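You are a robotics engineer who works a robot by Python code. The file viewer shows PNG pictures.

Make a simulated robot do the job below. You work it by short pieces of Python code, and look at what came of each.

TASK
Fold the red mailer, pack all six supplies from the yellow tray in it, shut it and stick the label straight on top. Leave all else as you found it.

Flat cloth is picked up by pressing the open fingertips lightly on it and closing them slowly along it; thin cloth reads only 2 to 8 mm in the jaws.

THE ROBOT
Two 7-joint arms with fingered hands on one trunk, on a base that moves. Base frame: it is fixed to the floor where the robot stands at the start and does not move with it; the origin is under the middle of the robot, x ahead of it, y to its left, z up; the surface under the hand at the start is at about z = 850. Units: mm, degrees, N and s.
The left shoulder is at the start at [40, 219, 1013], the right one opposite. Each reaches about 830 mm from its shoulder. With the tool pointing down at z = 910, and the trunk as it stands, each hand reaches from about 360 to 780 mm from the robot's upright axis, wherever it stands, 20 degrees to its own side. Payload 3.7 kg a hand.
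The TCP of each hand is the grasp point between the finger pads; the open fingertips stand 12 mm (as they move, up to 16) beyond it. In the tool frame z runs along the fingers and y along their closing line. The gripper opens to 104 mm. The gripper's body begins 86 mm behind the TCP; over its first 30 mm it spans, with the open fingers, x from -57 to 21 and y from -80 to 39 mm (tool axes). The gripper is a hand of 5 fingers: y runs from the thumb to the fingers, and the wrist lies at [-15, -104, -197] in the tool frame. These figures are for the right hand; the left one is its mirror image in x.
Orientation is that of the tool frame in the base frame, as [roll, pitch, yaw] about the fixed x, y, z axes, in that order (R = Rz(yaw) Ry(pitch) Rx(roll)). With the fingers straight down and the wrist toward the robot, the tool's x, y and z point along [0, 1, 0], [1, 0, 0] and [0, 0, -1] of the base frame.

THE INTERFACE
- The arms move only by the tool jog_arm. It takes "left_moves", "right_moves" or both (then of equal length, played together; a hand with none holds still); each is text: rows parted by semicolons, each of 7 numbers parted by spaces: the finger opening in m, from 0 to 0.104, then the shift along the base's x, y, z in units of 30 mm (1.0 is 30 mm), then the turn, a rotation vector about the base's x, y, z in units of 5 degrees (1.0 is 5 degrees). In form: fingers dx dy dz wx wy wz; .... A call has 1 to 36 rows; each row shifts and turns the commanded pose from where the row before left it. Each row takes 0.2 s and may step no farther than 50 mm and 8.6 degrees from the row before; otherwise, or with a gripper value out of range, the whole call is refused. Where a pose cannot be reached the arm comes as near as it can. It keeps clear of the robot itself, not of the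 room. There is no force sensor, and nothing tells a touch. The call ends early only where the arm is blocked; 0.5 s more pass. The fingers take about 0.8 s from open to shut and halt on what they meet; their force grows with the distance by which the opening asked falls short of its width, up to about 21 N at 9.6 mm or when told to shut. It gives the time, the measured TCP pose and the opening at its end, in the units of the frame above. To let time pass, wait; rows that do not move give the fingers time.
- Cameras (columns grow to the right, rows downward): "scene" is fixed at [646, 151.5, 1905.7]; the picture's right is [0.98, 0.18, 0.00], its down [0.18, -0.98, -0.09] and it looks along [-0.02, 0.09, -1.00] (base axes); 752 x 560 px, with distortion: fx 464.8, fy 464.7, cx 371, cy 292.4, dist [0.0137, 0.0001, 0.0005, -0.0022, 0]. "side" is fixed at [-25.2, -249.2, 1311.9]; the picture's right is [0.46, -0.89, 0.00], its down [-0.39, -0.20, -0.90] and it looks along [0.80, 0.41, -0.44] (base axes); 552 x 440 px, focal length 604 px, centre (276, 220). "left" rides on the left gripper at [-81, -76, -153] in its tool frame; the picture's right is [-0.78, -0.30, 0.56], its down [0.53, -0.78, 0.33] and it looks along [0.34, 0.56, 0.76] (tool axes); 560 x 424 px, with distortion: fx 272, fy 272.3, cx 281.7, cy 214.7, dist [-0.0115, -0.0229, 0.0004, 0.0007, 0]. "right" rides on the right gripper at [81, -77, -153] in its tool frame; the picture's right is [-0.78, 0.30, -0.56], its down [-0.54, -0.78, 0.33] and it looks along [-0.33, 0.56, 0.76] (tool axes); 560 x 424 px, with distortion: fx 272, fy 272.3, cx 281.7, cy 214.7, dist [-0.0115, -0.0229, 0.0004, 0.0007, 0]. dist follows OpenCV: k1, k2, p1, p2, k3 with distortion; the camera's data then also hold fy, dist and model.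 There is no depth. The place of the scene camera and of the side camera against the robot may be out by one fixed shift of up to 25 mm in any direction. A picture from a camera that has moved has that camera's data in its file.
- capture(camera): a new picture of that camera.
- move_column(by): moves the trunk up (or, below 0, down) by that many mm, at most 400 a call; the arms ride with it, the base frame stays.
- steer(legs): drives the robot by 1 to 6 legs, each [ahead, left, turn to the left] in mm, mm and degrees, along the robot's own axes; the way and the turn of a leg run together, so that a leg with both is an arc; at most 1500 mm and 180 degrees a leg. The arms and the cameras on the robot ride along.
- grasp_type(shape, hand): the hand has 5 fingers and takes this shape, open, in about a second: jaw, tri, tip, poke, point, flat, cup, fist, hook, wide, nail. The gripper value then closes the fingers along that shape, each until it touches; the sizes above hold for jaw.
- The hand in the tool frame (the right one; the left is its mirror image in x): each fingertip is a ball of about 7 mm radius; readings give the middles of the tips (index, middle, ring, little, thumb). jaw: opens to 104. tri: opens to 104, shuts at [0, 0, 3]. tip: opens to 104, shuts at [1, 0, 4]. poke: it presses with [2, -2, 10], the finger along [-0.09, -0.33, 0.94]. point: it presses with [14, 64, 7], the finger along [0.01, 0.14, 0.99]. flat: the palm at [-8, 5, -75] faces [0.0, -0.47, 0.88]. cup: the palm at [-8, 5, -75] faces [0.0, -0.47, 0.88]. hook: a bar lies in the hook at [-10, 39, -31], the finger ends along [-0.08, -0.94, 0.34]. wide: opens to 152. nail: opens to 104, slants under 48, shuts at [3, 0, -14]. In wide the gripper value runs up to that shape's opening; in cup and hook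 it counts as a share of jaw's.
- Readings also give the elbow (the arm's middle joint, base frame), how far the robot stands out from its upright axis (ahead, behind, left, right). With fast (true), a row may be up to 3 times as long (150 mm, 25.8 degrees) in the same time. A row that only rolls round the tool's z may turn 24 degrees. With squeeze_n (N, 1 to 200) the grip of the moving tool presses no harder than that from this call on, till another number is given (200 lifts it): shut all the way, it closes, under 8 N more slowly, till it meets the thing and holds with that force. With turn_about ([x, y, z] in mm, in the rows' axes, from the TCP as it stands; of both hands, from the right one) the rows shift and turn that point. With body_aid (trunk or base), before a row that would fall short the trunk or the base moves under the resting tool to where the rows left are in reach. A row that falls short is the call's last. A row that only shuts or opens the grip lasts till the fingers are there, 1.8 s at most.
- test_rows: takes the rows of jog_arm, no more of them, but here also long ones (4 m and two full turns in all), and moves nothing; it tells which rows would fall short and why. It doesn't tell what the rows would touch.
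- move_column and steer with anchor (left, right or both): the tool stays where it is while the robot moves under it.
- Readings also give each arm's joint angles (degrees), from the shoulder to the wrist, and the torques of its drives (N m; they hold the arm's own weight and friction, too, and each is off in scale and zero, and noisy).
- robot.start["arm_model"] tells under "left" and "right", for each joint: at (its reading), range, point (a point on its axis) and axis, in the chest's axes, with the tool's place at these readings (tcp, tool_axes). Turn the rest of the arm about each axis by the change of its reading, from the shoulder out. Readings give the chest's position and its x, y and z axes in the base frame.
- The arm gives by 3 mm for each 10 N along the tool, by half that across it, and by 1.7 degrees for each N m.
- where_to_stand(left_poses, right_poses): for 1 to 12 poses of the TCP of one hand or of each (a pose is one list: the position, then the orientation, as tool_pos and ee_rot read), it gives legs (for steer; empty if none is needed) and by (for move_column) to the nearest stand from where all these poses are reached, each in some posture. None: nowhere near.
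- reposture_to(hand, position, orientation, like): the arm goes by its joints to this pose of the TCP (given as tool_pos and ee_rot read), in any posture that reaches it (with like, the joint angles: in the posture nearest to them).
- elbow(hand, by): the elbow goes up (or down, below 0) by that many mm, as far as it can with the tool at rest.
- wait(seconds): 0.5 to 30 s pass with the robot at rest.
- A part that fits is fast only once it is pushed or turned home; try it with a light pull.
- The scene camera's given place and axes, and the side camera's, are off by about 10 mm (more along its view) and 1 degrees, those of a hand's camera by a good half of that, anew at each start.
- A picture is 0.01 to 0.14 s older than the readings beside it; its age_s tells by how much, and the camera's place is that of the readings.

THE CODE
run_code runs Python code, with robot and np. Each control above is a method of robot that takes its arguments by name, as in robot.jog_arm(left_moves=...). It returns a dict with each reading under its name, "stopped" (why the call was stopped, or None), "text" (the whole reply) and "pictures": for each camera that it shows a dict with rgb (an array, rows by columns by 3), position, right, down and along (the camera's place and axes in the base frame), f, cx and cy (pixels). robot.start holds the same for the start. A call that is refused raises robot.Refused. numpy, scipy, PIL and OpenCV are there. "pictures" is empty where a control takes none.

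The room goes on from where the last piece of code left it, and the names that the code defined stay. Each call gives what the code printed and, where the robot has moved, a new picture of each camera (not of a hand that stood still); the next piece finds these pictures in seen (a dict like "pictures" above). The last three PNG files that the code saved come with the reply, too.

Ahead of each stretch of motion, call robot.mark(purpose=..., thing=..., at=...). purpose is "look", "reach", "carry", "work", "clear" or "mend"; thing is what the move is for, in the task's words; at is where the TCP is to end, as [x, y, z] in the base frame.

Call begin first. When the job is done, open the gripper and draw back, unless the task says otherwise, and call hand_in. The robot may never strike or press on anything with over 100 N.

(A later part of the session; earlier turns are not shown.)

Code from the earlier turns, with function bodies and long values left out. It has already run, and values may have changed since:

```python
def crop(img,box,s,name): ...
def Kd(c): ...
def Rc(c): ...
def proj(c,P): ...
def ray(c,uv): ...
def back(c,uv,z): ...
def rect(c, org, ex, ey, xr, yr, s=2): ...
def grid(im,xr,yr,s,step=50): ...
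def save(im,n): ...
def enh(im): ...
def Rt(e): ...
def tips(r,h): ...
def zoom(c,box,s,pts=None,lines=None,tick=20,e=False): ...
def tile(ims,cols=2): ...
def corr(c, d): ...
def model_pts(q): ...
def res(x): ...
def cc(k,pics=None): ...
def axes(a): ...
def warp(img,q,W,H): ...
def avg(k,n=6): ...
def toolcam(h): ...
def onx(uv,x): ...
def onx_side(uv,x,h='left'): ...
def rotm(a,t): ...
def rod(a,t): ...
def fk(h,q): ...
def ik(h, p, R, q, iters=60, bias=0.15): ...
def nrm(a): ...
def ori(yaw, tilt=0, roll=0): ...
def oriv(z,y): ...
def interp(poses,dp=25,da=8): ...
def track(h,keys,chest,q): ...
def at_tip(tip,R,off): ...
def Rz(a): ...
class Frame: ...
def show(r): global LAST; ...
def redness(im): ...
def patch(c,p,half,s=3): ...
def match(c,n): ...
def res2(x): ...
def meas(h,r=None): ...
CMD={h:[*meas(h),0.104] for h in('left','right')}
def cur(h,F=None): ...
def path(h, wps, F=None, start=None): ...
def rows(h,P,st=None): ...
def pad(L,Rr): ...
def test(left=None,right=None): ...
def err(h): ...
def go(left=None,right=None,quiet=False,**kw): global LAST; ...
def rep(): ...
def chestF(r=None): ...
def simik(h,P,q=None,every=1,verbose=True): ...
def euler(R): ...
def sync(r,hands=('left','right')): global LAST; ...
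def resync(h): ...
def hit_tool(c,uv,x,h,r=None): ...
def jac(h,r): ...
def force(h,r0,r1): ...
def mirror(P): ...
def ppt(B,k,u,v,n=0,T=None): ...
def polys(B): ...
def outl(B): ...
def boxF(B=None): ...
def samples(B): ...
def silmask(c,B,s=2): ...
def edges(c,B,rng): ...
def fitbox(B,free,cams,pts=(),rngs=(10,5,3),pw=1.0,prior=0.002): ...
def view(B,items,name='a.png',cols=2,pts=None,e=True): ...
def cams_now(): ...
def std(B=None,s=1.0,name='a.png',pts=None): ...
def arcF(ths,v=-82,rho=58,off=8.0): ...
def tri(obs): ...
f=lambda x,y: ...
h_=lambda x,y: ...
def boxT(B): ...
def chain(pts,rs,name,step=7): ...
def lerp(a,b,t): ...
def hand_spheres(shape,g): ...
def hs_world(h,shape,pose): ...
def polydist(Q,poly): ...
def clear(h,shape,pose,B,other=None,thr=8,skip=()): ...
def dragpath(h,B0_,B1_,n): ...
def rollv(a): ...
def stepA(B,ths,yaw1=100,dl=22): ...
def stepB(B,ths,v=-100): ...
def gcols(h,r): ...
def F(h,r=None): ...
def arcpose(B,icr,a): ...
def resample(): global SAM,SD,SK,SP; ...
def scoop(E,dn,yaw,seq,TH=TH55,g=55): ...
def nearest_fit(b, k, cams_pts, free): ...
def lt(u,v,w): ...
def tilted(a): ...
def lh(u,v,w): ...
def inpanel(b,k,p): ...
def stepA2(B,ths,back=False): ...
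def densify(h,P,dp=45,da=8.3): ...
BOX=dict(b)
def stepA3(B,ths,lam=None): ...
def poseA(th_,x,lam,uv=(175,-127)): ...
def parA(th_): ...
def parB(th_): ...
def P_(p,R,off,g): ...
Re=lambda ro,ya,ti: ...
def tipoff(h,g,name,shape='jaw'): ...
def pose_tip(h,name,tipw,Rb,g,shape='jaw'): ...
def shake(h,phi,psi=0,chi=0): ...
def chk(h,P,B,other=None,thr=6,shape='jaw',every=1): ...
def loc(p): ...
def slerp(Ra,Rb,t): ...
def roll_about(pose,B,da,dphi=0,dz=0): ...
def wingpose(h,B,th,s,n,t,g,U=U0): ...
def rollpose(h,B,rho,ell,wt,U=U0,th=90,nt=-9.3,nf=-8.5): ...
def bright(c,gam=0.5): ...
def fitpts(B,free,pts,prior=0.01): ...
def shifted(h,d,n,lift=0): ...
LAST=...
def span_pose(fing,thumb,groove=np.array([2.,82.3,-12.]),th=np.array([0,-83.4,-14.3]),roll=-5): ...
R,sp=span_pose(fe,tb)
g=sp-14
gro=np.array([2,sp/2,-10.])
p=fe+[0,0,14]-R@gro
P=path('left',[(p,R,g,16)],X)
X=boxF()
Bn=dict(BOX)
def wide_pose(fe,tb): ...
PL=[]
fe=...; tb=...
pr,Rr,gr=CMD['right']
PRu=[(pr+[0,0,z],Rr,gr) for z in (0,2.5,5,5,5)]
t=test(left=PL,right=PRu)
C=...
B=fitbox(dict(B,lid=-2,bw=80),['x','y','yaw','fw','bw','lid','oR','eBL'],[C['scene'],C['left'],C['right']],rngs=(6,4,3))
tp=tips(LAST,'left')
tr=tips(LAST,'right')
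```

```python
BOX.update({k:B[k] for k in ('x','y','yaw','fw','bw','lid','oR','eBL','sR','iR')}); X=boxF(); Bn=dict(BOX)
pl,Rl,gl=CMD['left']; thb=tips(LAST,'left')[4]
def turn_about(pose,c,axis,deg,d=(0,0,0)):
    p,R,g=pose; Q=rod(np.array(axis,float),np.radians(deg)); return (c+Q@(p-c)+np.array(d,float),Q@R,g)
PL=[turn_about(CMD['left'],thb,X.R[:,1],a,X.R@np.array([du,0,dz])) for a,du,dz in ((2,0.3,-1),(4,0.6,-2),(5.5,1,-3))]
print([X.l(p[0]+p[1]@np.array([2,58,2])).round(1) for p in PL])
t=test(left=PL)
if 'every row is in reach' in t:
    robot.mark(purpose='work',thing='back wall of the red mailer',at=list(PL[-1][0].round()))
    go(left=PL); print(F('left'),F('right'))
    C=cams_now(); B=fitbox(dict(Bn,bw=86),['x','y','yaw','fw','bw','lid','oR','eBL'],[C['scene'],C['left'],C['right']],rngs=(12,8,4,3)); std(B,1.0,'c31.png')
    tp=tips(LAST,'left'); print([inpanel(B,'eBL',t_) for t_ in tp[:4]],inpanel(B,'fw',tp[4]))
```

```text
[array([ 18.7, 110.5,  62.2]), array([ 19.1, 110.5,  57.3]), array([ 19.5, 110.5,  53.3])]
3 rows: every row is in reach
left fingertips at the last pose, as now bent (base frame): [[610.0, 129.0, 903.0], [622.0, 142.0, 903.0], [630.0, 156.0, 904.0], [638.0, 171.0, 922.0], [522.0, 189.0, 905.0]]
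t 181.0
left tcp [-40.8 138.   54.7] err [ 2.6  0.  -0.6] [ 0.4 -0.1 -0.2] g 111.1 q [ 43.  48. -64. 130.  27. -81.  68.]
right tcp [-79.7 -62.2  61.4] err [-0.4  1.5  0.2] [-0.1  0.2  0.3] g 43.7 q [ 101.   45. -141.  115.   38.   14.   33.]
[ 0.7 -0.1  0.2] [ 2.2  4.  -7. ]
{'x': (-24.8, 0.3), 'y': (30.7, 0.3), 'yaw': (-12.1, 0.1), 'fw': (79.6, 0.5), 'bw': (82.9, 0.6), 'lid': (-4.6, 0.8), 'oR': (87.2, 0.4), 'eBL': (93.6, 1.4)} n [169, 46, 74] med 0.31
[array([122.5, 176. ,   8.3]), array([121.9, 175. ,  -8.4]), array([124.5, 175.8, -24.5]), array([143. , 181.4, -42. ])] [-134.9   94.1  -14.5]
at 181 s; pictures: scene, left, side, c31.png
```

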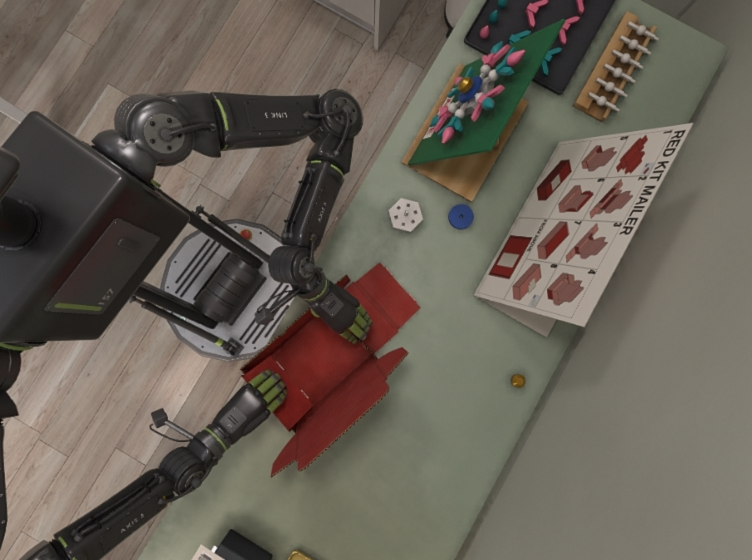

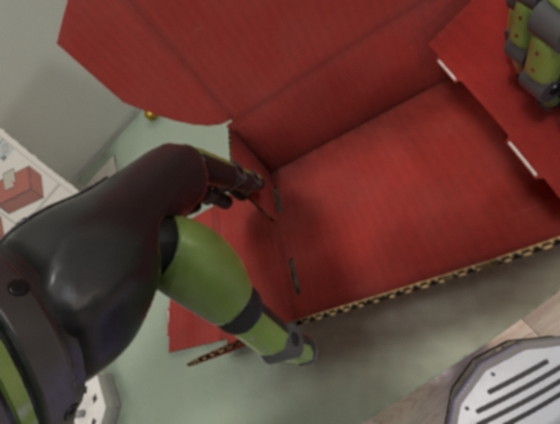

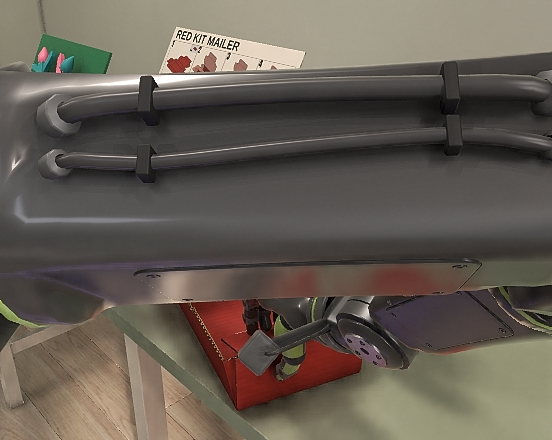

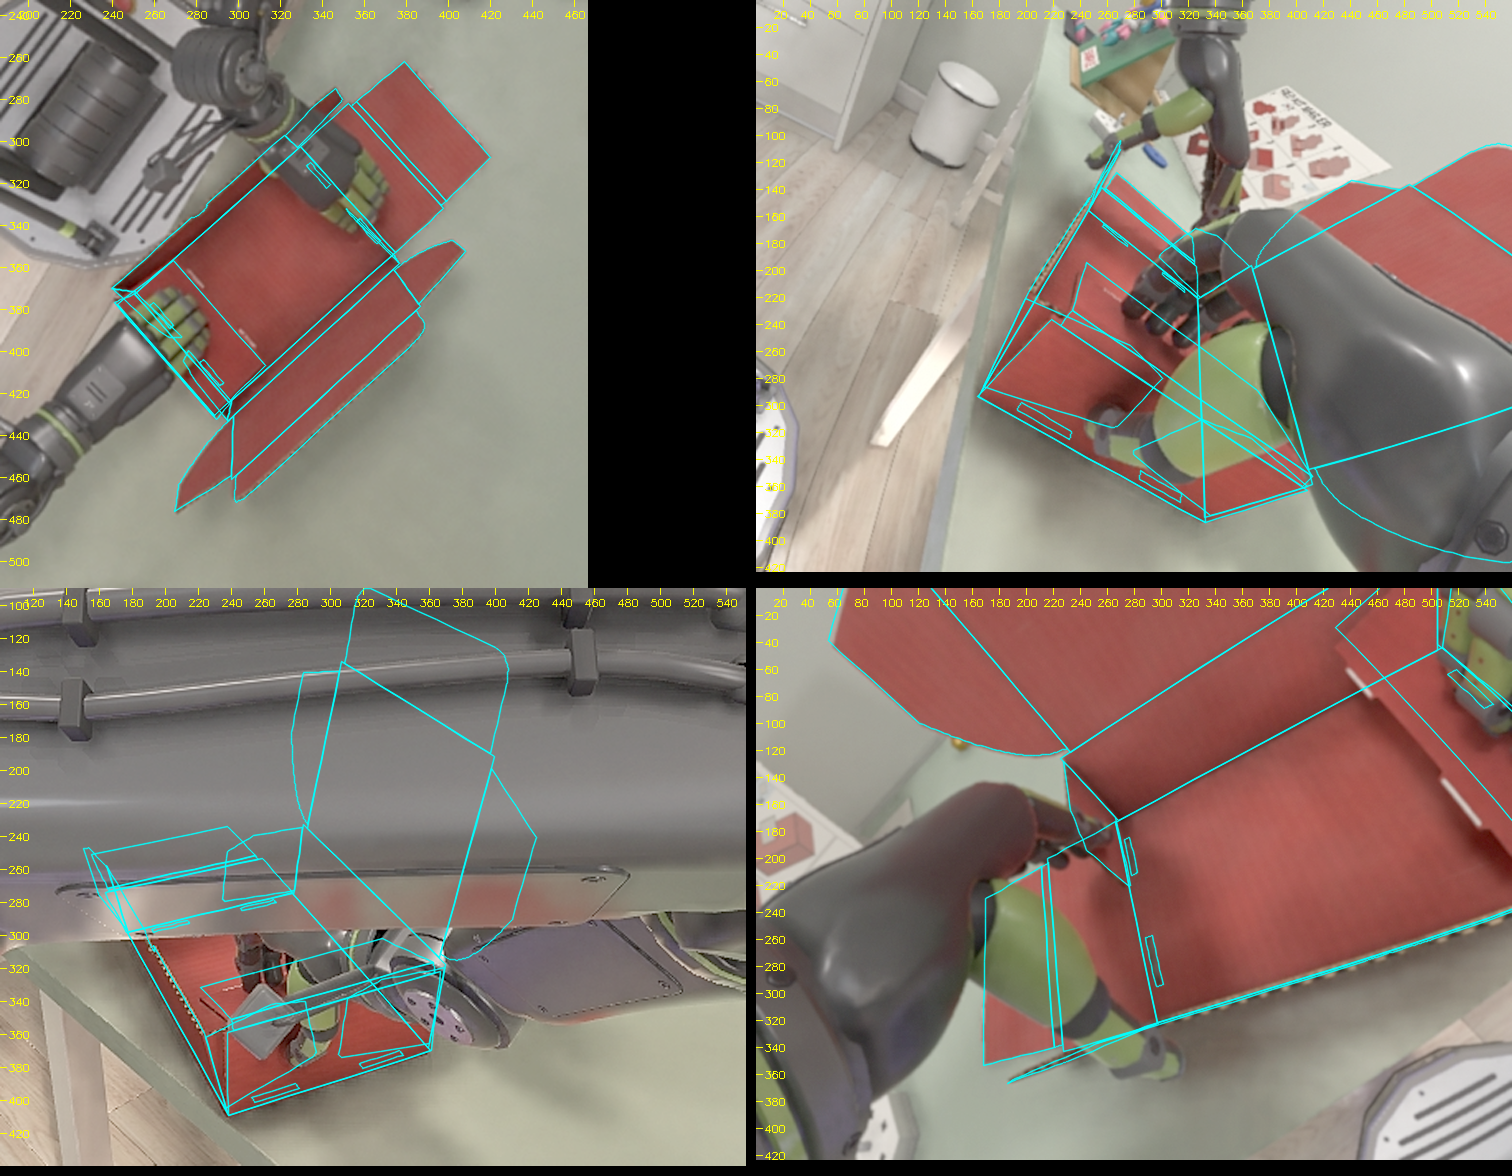

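```python
BOX.update({k:B[k] for k in ('x','y','yaw','fw','oR','eBL')}); BOX.update(bw=81.5,lid=-2.5); X=boxF(); Bn=dict(BOX)
print(np.array(LAST['left_fingertips']),X.l(tp).round(1), X.l(CMD['left'][0]).round(1),(X.R.T@CMD['left'][1]).round(2))
gr=(tp[0]+tp[1])/2+[0,0,5]
ya=CMD['left'][1][:,1]
p1=turn_about(CMD['left'],gr,ya,-5.5); p2=turn_about(CMD['left'],gr,ya,-11)
print((X.R.T@p2[1])[:,2].round(2))
PL=[p1,p2]+[(p2[0]+X.R@np.array([3.2,0,-8.5])*t_,p2[1],p2[2]-0.019*t_) for t_ in (0.33,0.66,1.0)]
t=test(left=PL)
if 'every row is in reach' in t:
    robot.mark(purpose='work',thing='front and back walls of the red mailer',at=list(PL[-1][0].round()))
    go(left=PL); print(F('left'),F('right'))
    C=cams_now(); B=fitbox(dict(Bn,bw=87,fw=87),['x','y','yaw','fw','bw','lid','oR','eBL'],[C['scene'],C['left'],C['right']],rngs=(14,8,4,3)); std(B,1.0,'c32.png')
    tp=tips(LAST,'left'); print([inpanel(B,'eBL',t_) for t_ in tp[:4]],inpanel(B,'fw',tp[4]),np.array(LAST['left_fingertips']))
```

```text
[[ -5.7  61.6   1.4]
 [ 10.9  63.6   0.9]
 [ 26.7  64.2  -3. ]
 [ 42.9  62.2 -23.4]
 [  0.7 -64.   -1.2]] [[  23.6  103.7   53.9]
 [  23.5  120.4   53.3]
 [  22.   136.3   56.1]
 [  17.7  153.5   75.3]
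 [-101.8   94.1   55.6]] [-40.8 100.9  55.3] [[-0.13  0.99  0.01]
 [ 0.99  0.13 -0.08]
 [-0.08  0.   -1.  ]]
[ 0.04 -0.26 -0.96]
5 rows: every row is in reach
left fingertips at the last pose, as now bent (base frame): [[620.0, 123.0, 899.0], [630.0, 136.0, 894.0], [638.0, 150.0, 894.0], [647.0, 169.0, 909.0], [514.0, 192.0, 899.0]]
t 183.1
left tcp [-38.  135.8  48.6] err [ 2.4 -0.9  1.2] [ 0.2 -0.4 -0.3] g 94.9 q [ 38.  54. -60. 128.  31. -65.  69.]
right tcp [-79.7 -62.4  61.5] err [-0.4  1.4  0.3] [0.  0.3 0.3] g 42.7 q [ 101.   45. -141.  115.   38.   14.   33.]
[ 1.5 -0.9  0.2] [ 2.3  4.7 -7.8]
{'x': (-17.5, 0.3), 'y': (28.2, 0.3), 'yaw': (-16.2, 0.1), 'fw': (82.3, 0.4), 'bw': (84.9, 0.6), 'lid': (-4.9, 0.9), 'oR': (84.8, 0.4), 'eBL': (95.8, 0.7)} n [173, 35, 76] med 0.31
[array([116.4, 191.6,   6.3]), array([111.3, 192.6,  -9.8]), array([110.9, 195.2, -27. ]), array([122.4, 199.5, -46.2])] [-125.6   85.5  -20.3] [[ -6.2  55.4   3.6]
 [ 10.7  55.5   4.1]
 [ 27.5  54.5  -0.5]
 [ 43.   53.2 -17.1]
 [ -0.9 -55.5   1.7]]
at 183 s; pictures: scene, left, side, c32.png
```

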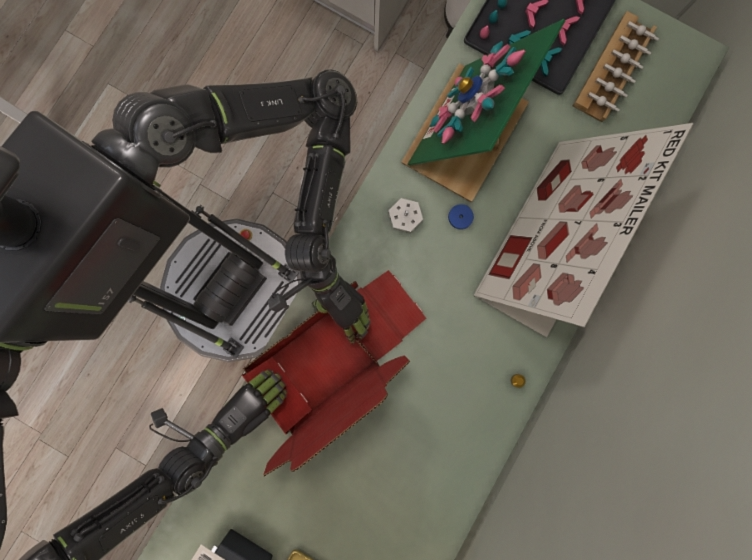

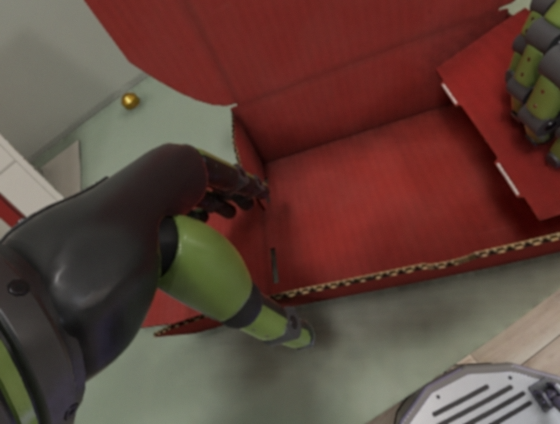

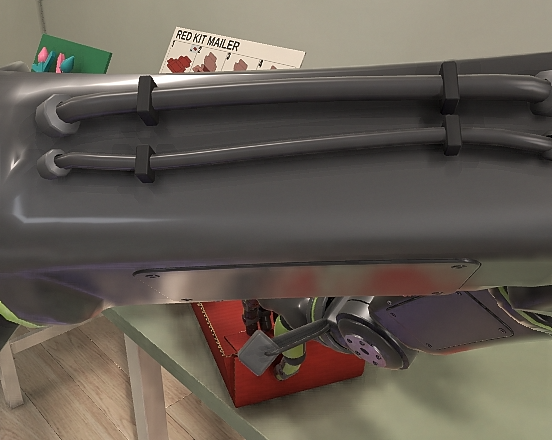

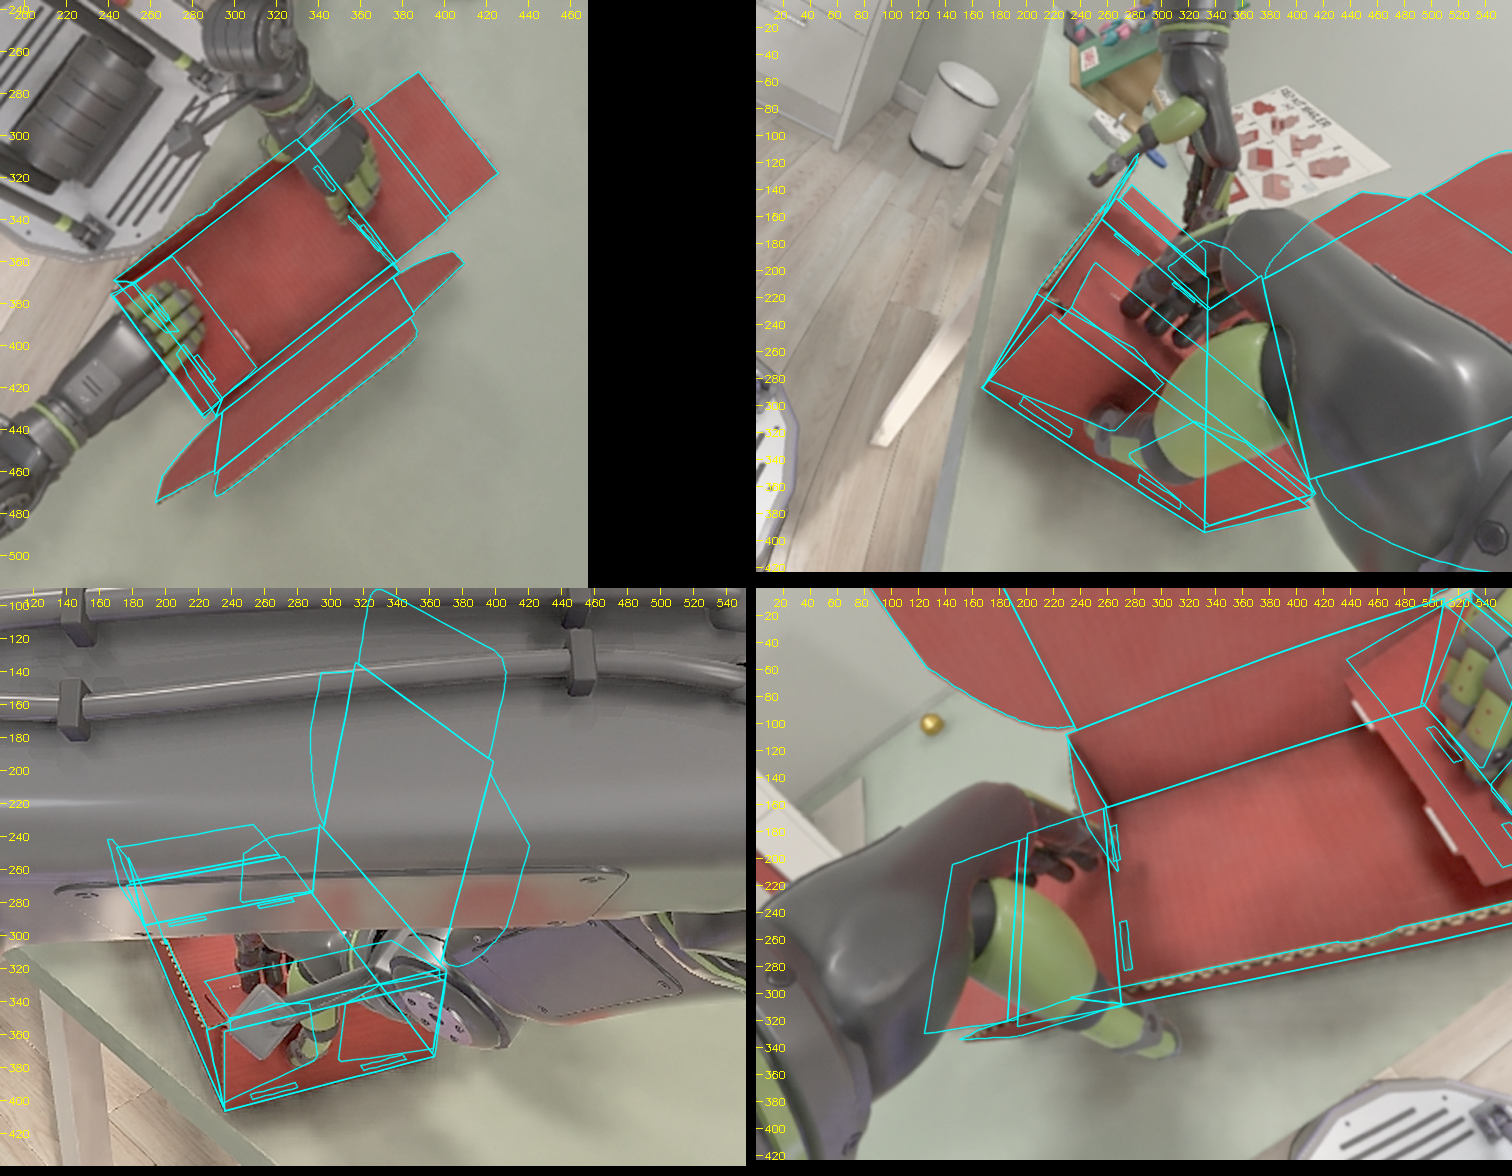

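```python
BOX.update({k:B[k] for k in ('x','y','yaw','fw','oR','eBL')}); BOX.update(bw=82.5,lid=-2.5); X=boxF(); Bn=dict(BOX)
def wide_pose2(fe,tb,roll=-10):
    d=np.array(fe)-np.array(tb); sp=np.sqrt(d@d-11**2); hs=sp/2; z=np.interp(hs,[55,63,70,76.5,82.7],[3.8,0.8,-4,-9,-13])
    mid=np.array([10.8,hs,z]); th=np.array([0,-hs,z-1.5])
    yaw=np.degrees(np.arctan2(d[1],d[0]))-np.degrees(np.arctan2(10.8,sp)); tl=np.degrees(np.arctan2(d[2],np.hypot(d[0],d[1])))+0.3
    R=ori(yaw,tl,roll); return X.w(np.array(fe)-R@mid),X.R@R,(sp-14.5)/1000
fe=X.l(ppt(Bn,'eBL',77.2+65.3,115.7+37,0))+[0,0,7+7]; tb=np.array([-101,97,66.])
ph=wide_pose2(fe,tb); print(fe.round(1),X.l(ph[0]).round(1),ph[2],(X.R.T@ph[1]).round(2))
pl,Rl,gl=CMD['left']
P=[(pl+[0,0,14],Rl,gl),(pl+[0,0,28]+X.R@np.array([5.,-2,0]),slerp(Rl,ph[1],0.4),gl+0.008),((pl+ph[0])/2+[0,0,21],slerp(Rl,ph[1],0.8),(gl+ph[2])/2+0.004),ph]
P=densify('left',P); t=test(left=P)
if 'every row is in reach' in t:
    robot.mark(purpose='mend',thing='back left ear of the red mailer',at=list(P[-1][0].round()))
    go(left=P)
    C=cams_now(); B=fitbox(dict(Bn),['x','y','yaw','fw','bw','lid','oR','eBL'],[C['scene'],C['left'],C['right']],rngs=(10,6,4,3)); std(B,1.0,'c33.png')
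    tp=tips(LAST,'left'); print([inpanel(B,'eBL',t_) for t_ in tp[:4]],inpanel(B,'fw',tp[4]),np.array(LAST['left_fingertips']))
```

```text
[ 49.2 111.9  85. ] [-24.5  96.   68.9] 0.13726936892795683 [[-0.03  0.99  0.14]
 [ 0.98  0.05 -0.17]
 [-0.17  0.13 -0.98]]
4 rows: every row is in reach
left fingertips at the last pose, as now bent (base frame): [[627.0, 100.0, 924.0], [638.0, 113.0, 921.0], [649.0, 126.0, 922.0], [657.0, 142.0, 936.0], [546.0, 174.0, 910.0]]
t 184.3
left tcp [-11.2 126.6  70.3] err [ 3.1 -0.7  1.4] [ 0.3 -0.1 -0.2] g 120.4 q [ 42.  52. -61. 126.  30. -63.  60.]
right tcp [-80.  -62.1  61.4] err [-0.7  1.6  0.2] [0.  0.3 0.3] g 45.0 q [ 101.   45. -141.  115.   38.   14.   33.]
{'x': (-16.9, 0.2), 'y': (28.4, 0.3), 'yaw': (-16.3, 0.1), 'fw': (82.0, 0.3), 'bw': (84.2, 0.6), 'lid': (-3.9, 0.9), 'oR': (84.5, 0.4), 'eBL': (113.3, 30.7)} n [165, 52, 77] med 0.28
[array([160.6, 156.4,   5.3]), array([156.7, 149. ,  -9.1]), array([158.7, 142.5, -26.1]), array([173.5, 143.8, -47.7])] [-148.1   91.2  -14. ] [[ -5.9  74.3  -7.4]
 [ 10.6  75.3  -6. ]
 [ 28.2  75.9 -11.1]
 [ 44.8  70.7 -30.7]
 [ -2.3 -78.3  -9.3]]
at 184 s; pictures: scene, left, side, c33.png
```

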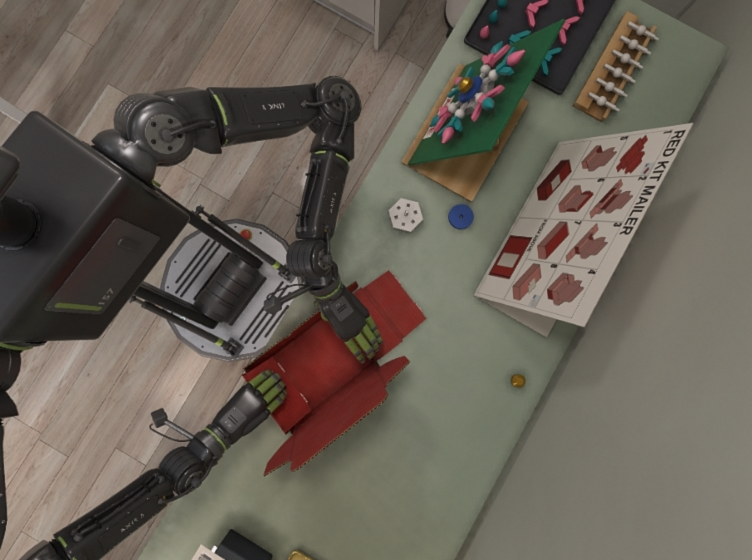

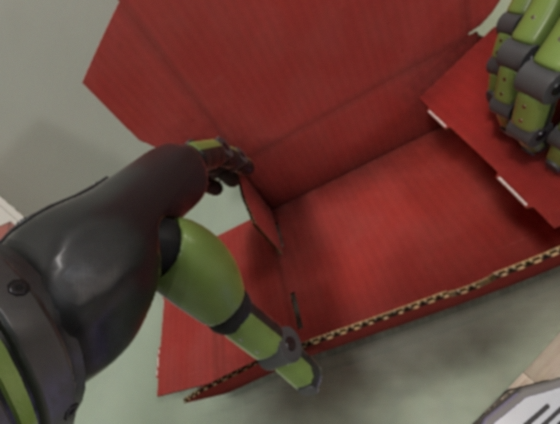

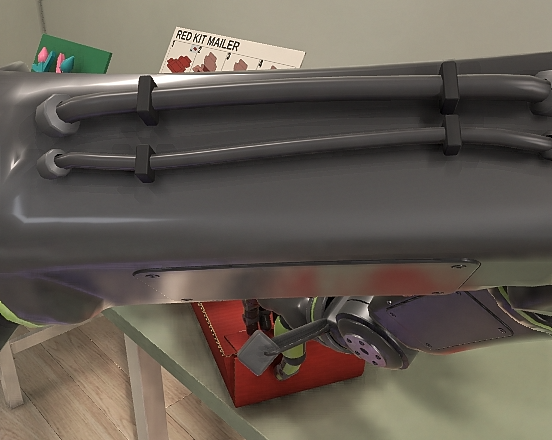

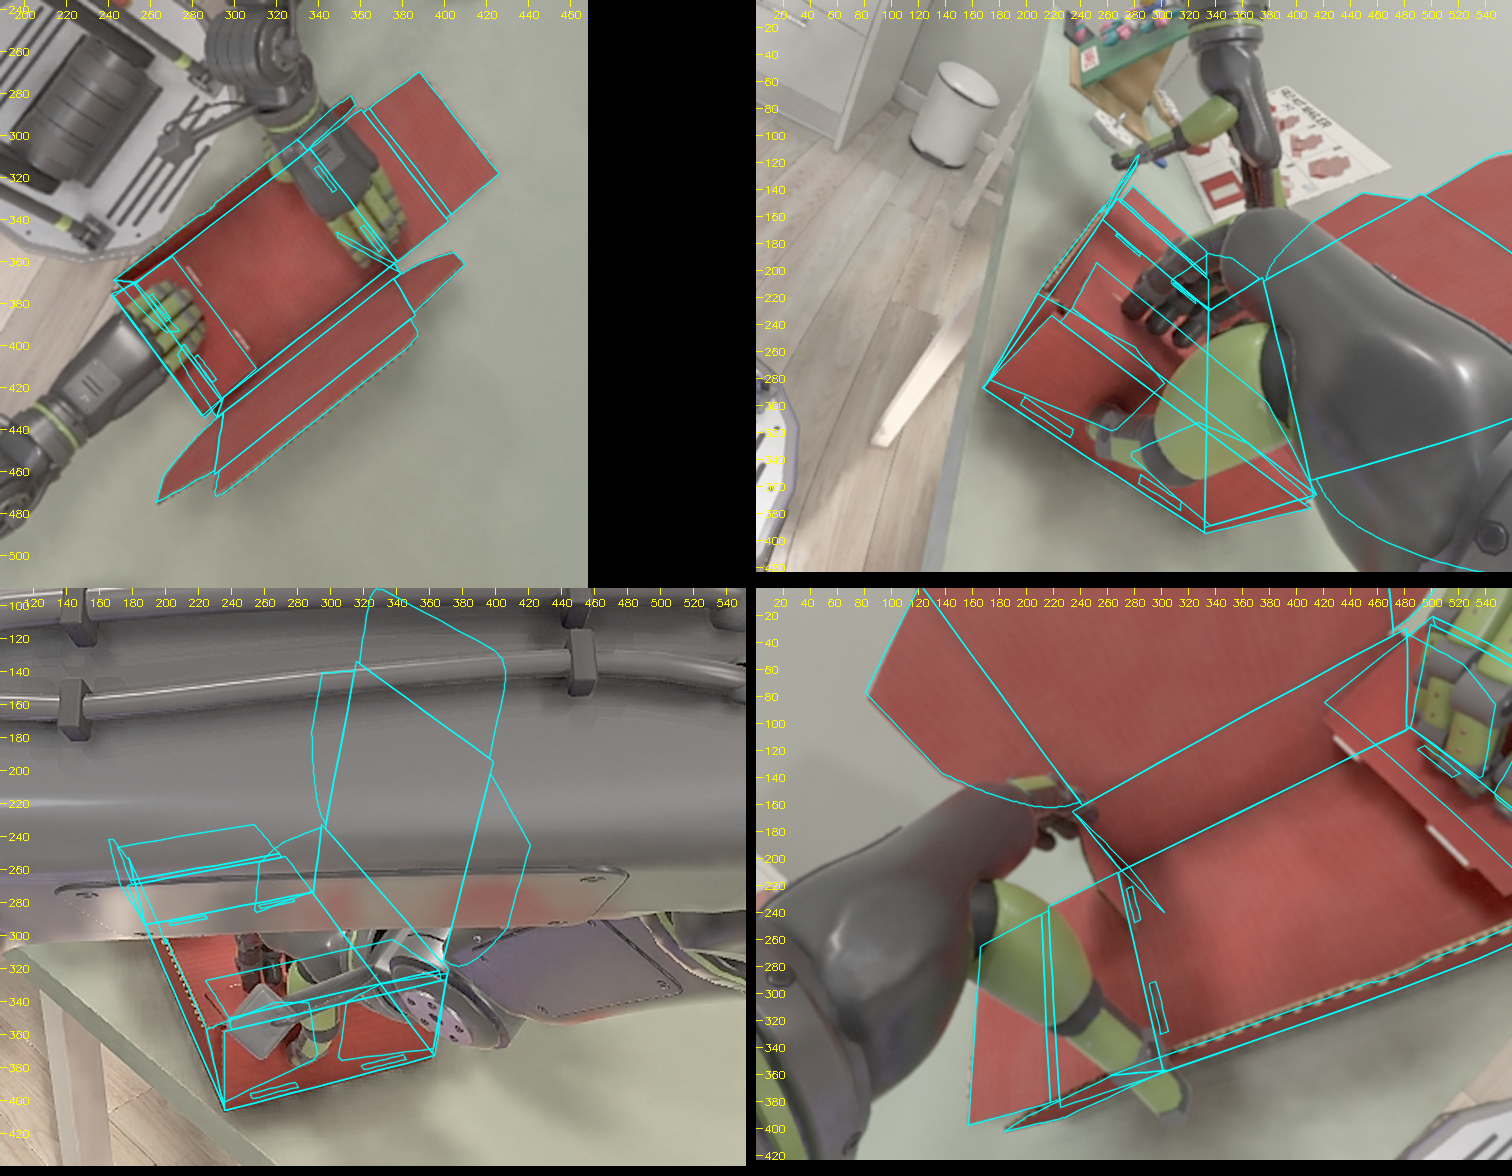

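```python
cl=C['left']
view(None,[(bright(cl,0.6),(200,140,320,270),7)],'c34.png',e=False,pts=list(tp))
for e in (88,92,96,100):
    b=dict(B,eBL=e,bw=83); print(e,[proj(cl,ppt(b,'eBL',u,v,0)).round(1) for u,v in ((142,164),(130.2,187.6),(82,187.6),(81.3,115.7))],inpanel(b,'eBL',tp[1]))
```

```text
88 [array([237.3, 200.8]), array([245.5, 229.2]), array([274. , 258.7]), array([268.3, 206.9])] [156.  151.3   6.1]
92 [array([240.7, 199.1]), array([250.8, 226.7]), array([278.7, 256.6]), array([268.3, 206.9])] [156.  151.6   3.6]
96 [array([244.1, 197.1]), array([256. , 223.8]), array([283.4, 254.2]), array([268.3, 206.9])] [156.  151.8   1.1]
100 [array([247.4, 195. ]), array([261.3, 220.5]), array([288.1, 251.4]), array([268.3, 206.9])] [156.  151.8  -1.4]
at 184 s; pictures: c34.png
```

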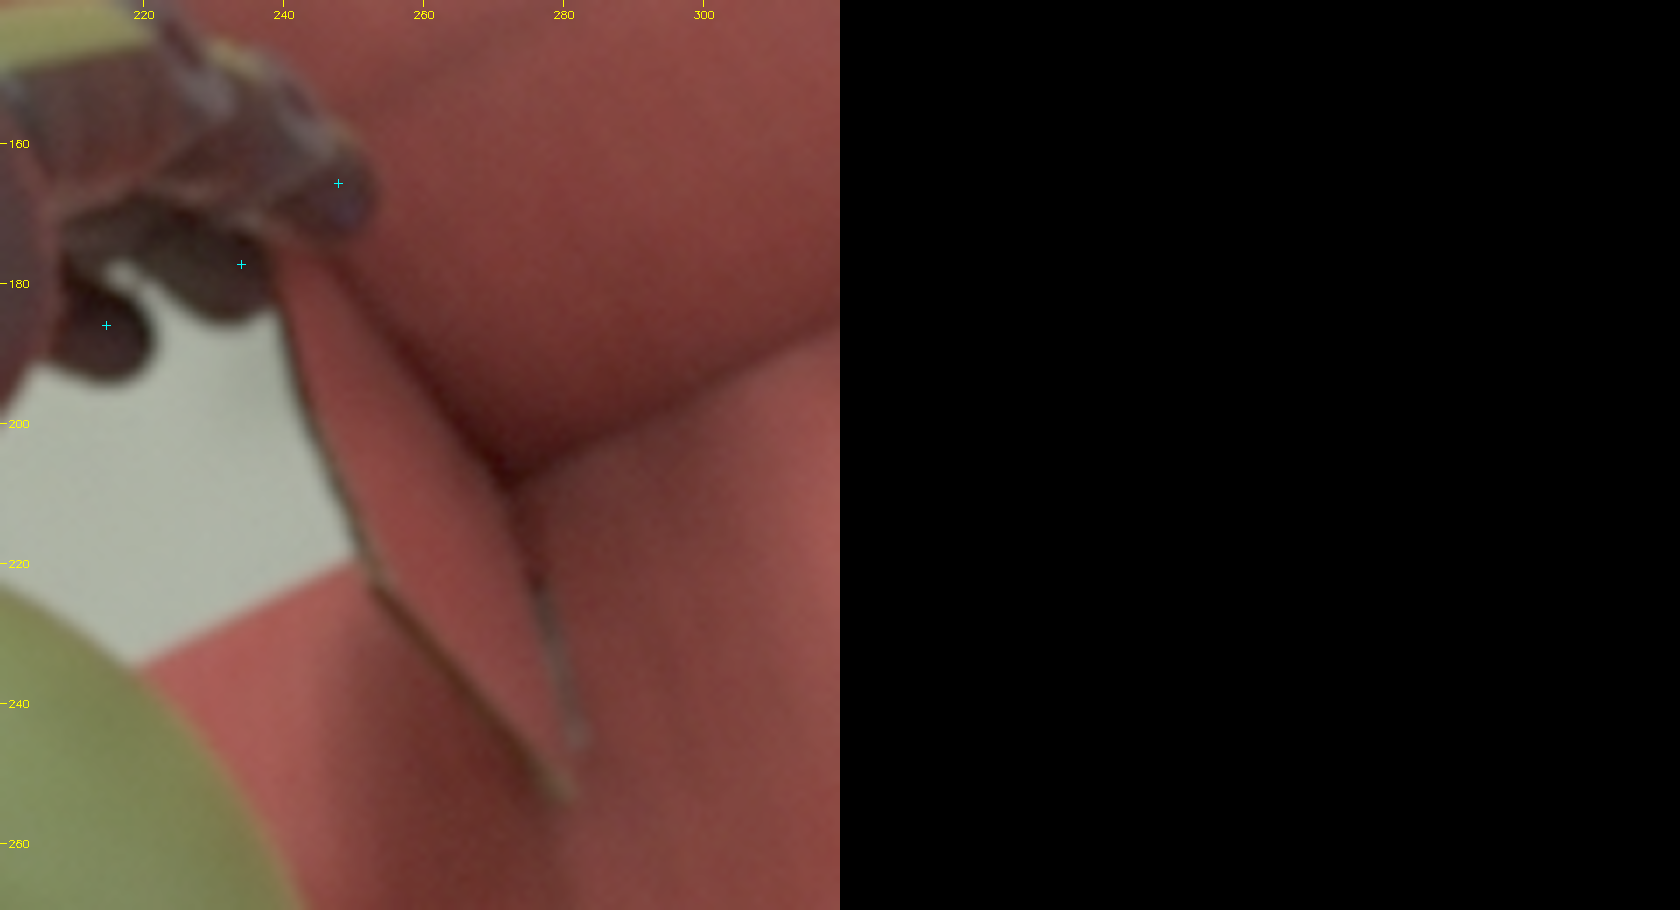

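```python
BOX.update({k:B[k] for k in ('x','y','yaw','fw','oR')}); BOX.update(bw=83,lid=-2.7,eBL=94); X=boxF(); Bn=dict(BOX)
pl,Rl,gl=CMD['left']
def dl(d,dg=0): return (pl+X.R@np.array(d,float)+X.R@np.array([0,1.0,0]),Rl,gl+dg/1000)
def zt(g): return np.interp((g+14.5)/2,[55,63,70,76.5,82.7],[3.8,0.8,-4,-9,-13])
P=[dl([0,0,-6.5]),dl([-4.5,0,-9.5]),dl([-9,0,-14])]
base=P[-1]
for dg in (7,14,21):
    off=Rl@np.array([0,dg/2,-(zt(gl*1000-dg)-zt(gl*1000))]); P.append((base[0]+off,Rl,gl-dg/1000))
t=test(left=P)
if 'every row is in reach' in t:
    robot.mark(purpose='work',thing='front and back walls of the red mailer',at=list(P[-1][0].round()))
    go(left=P); print(F('left'),F('right'))
    C=cams_now(); B=fitbox(dict(Bn,bw=89,fw=87),['x','y','yaw','fw','bw','lid','oR'],[C['scene'],C['left'],C['right']],rngs=(14,8,4,3)); std(B,1.0,'c35.png')
    tp=tips(LAST,'left'); print([inpanel(B,'eBL',t_) for t_ in tp[:4]],inpanel(B,'fw',tp[4]),np.array(LAST['left_fingertips']))
```

```text
6 rows: every row is in reach
left fingertips at the last pose, as now bent (base frame): [[645.0, 92.0, 933.0], [656.0, 104.0, 929.0], [668.0, 116.0, 930.0], [674.0, 137.0, 947.0], [531.0, 190.0, 913.0]]
t 186.2
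left tcp [-12.2 129.2  64.7] err [ 1.  -0.6  1. ] [ 0.3 -0.4 -0.1] g 130.2 q [ 41.  52. -61. 126.  29. -62.  60.]
right tcp [-79.9 -62.2  61.5] err [-0.6  1.5  0.3] [-0.   0.2  0.3] g 43.0 q [ 101.   45. -141.  115.   38.   14.   33.]
[ 1.4 -0.3 -0.4] [ 2.5  4.2 -6.8]
{'x': (-15.9, 0.2), 'y': (28.3, 0.2), 'yaw': (-17.0, 0.1), 'fw': (84.3, 0.3), 'bw': (86.7, 0.5), 'lid': (-3.8, 0.8), 'oR': (83.5, 0.3)} n [161, 48, 85] med 0.32
[array([154.1, 154.1,  16. ]), array([151.1, 152.3,  -0.9]), array([147.4, 156.7, -17.5]), array([163.7, 162.5, -35.8])] [-136.9   93.8  -13. ] [[ -6.   71.8  -5.2]
 [ 11.2  72.9  -4.9]
 [ 28.   67.8  -5. ]
 [ 43.1  65.1 -25. ]
 [  0.  -70.1  -4.4]]
at 186 s; pictures: scene, left, side, c35.png
```

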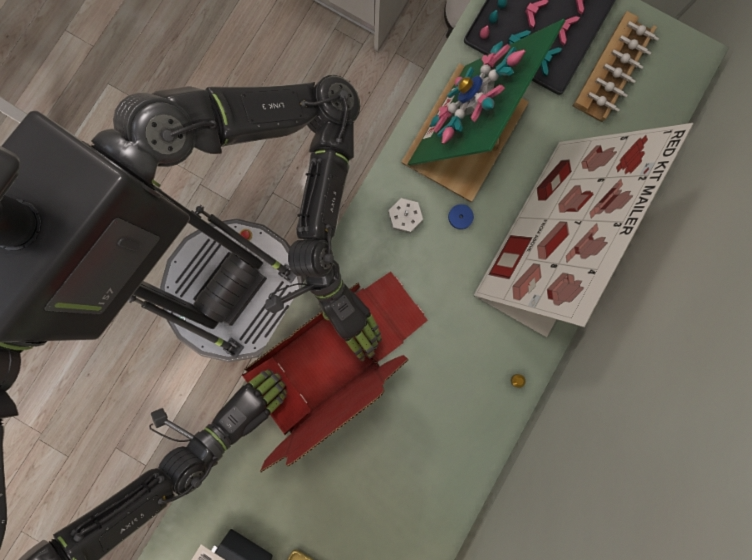

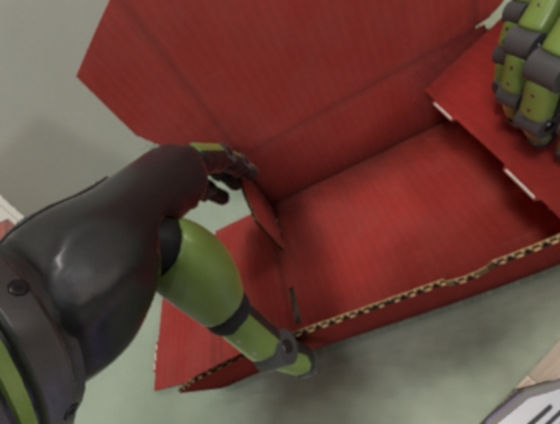

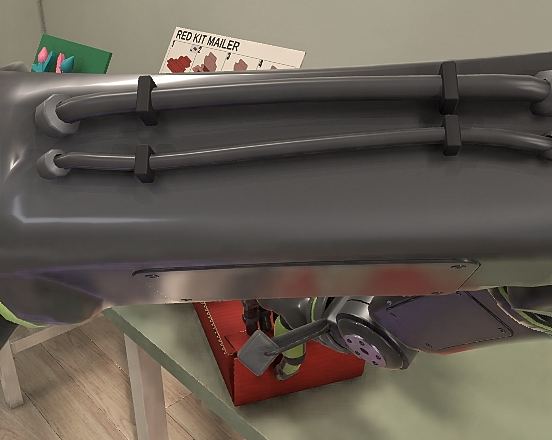

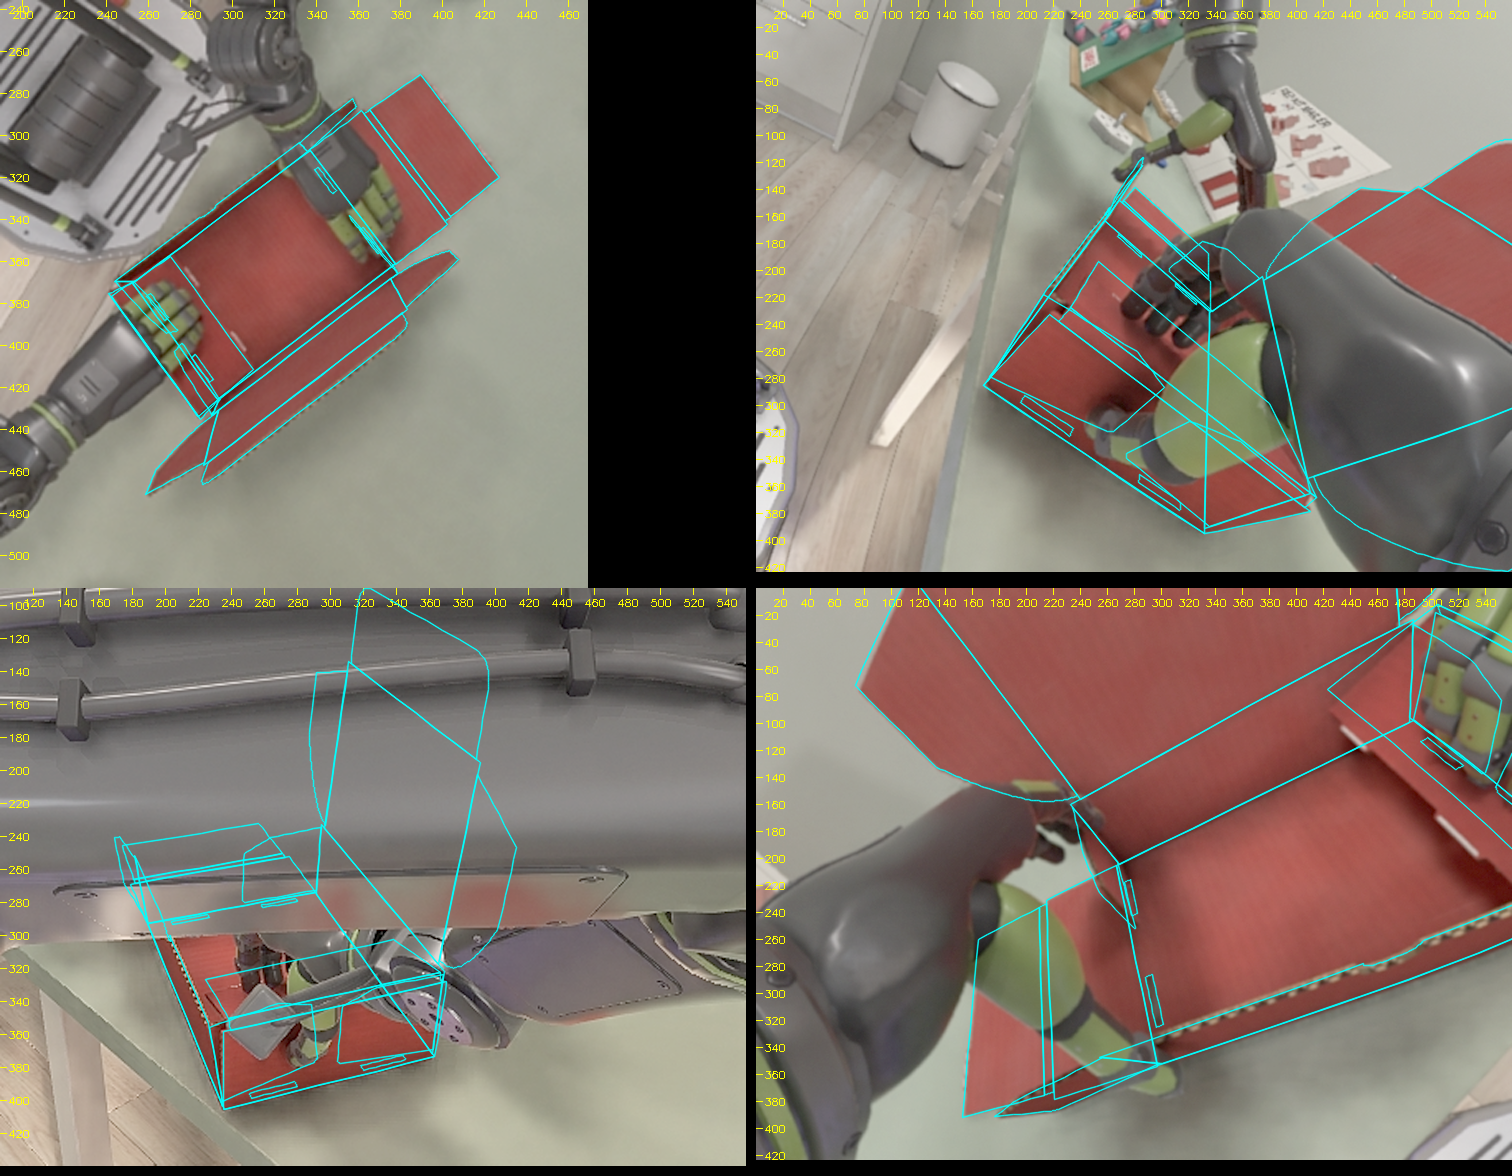

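```python
BOX.update({k:B[k] for k in ('x','y','yaw','fw','oR')}); BOX.update(bw=86,lid=-3); X=boxF(); Br=dict(BOX,eFR=90,eBR=91)
tr=tips(LAST,'right'); print(X.l(tr).round(1)); cR=cur('right',X); print(cR[0].round(1),cR[1].round(2),cR[2])
def rollpose2(h,B,rw,sig,th,ell,wt,U,nt=-9.0,nf=-8.0):
    sg=-1 if h=='right' else 1; S='R' if h=='right' else 'L'
    b=dict(B); b['o'+S]=th; b['s'+S]=sig-(th-90); b['i'+S]=rw-sig
    tip=X.l(ppt(b,'i'+S,U+11,sg*(197.2+ell),nf)); tb=X.l(ppt(b,'o'+S,U,sg*(118.8+wt),nt))
    d=tip-tb; t=np.degrees(np.arctan2(d[2],-sg*d[1])); g=np.hypot(d[1],d[2])-15
    return pose_tip(h,'midtip',X.w(tip),ori(-90*sg,t),g),b,t,g,tip,tb
U0=float(X.l(tr[1])[0]-11)
RL=[]
for rw,sig,th,ell,wt in [(116,35,85,44,43),(127,42,86,44,40),(139,50,87,44,36),(151,58,88,44,33),(162,66,89,44,30),(172,76,90,44,28)]:
    p,b,t,g,tip,tb=rollpose2('right',Br,rw,sig,th,ell,wt,U0); RL.append(p); print(rw,round(t),round(g),tip.round(1),tb.round(1))
P=densify('right',RL[:4]); t=test(right=P)
pl,Rl,gl=CMD['left']; PLd=[(pl-[0,0,2.5],Rl,gl)]
if 'every row is in reach' in t:
    robot.mark(purpose='work',thing='right inner wall of the red mailer',at=list(P[-1][0].round()))
    go(left=PLd,right=P); print(F('left'),F('right'))
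    C=cams_now(); B=fitbox(dict(Br,oR=88,sR=60,iR=93),['x','y','yaw','fw','bw','lid','oR'],[C['scene'],C['left'],C['right']],rngs=(8,5,3)); std(B,1.0,'c36.png')
```

```text
[[ -44.4  -77.8   69. ]
 [ -28.1  -75.5   68.8]
 [ -12.7  -74.4   72.2]
 [   3.8  -74.6   83.9]
 [ -31.2 -131.9   47. ]]
[ -33.7 -106.6   61.2] [[-0.99 -0.14 -0.06]
 [-0.15  0.91  0.38]
 [-0.    0.38 -0.92]] 43.17553480169407
116 23 43 [-28.1 -77.6  66.2] [ -39.1 -131.5   43.6]
127 18 39 [-28.1 -78.8  57.7] [ -39.1 -130.6   40.8]
139 14 34 [-28.1 -81.9  49.2] [ -39.1 -129.7   37. ]
151 10 28 [-28.1 -86.6  41.7] [ -39.1 -128.9   34.2]
162 7 22 [-28.1 -92.   36.1] [ -39.1 -128.3   31.3]
172 4 15 [-28.1 -97.5  31.8] [ -39.1 -127.8   29.5]
5 rows: every row is in reach
right fingertips at the last pose, as now bent (base frame): [[455.0, 26.0, 891.0], [468.0, 15.0, 891.0], [480.0, 4.0, 895.0], [491.0, -7.0, 907.0], [421.0, -20.0, 882.0]]
t 187.7
left tcp [-12.5 129.   66.3] err [ 0.6 -0.8  5.1] [ 0.1 -1.1 -0.1] g 106.9 q [ 41.  52. -61. 126.  28. -61.  60.]
right tcp [-86.4 -61.   44.8] err [-1.5  2.5  2.9] [ 0.1 -0.  -0. ] g 34.8 q [  97.   45. -131.  121.   47.  -11.   31.]
[ 3.6 -0.7 -9. ] [  3.6   3.8 -13.9]
{'x': (-15.8, 0.2), 'y': (27.9, 0.3), 'yaw': (-17.8, 0.1), 'fw': (92.2, 0.4), 'bw': (93.8, 0.5), 'lid': (-4.2, 0.7), 'oR': (87.5, 0.5)} n [124, 65, 111] med 0.35
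at 188 s; pictures: scene, right, left, side, c36.png
```

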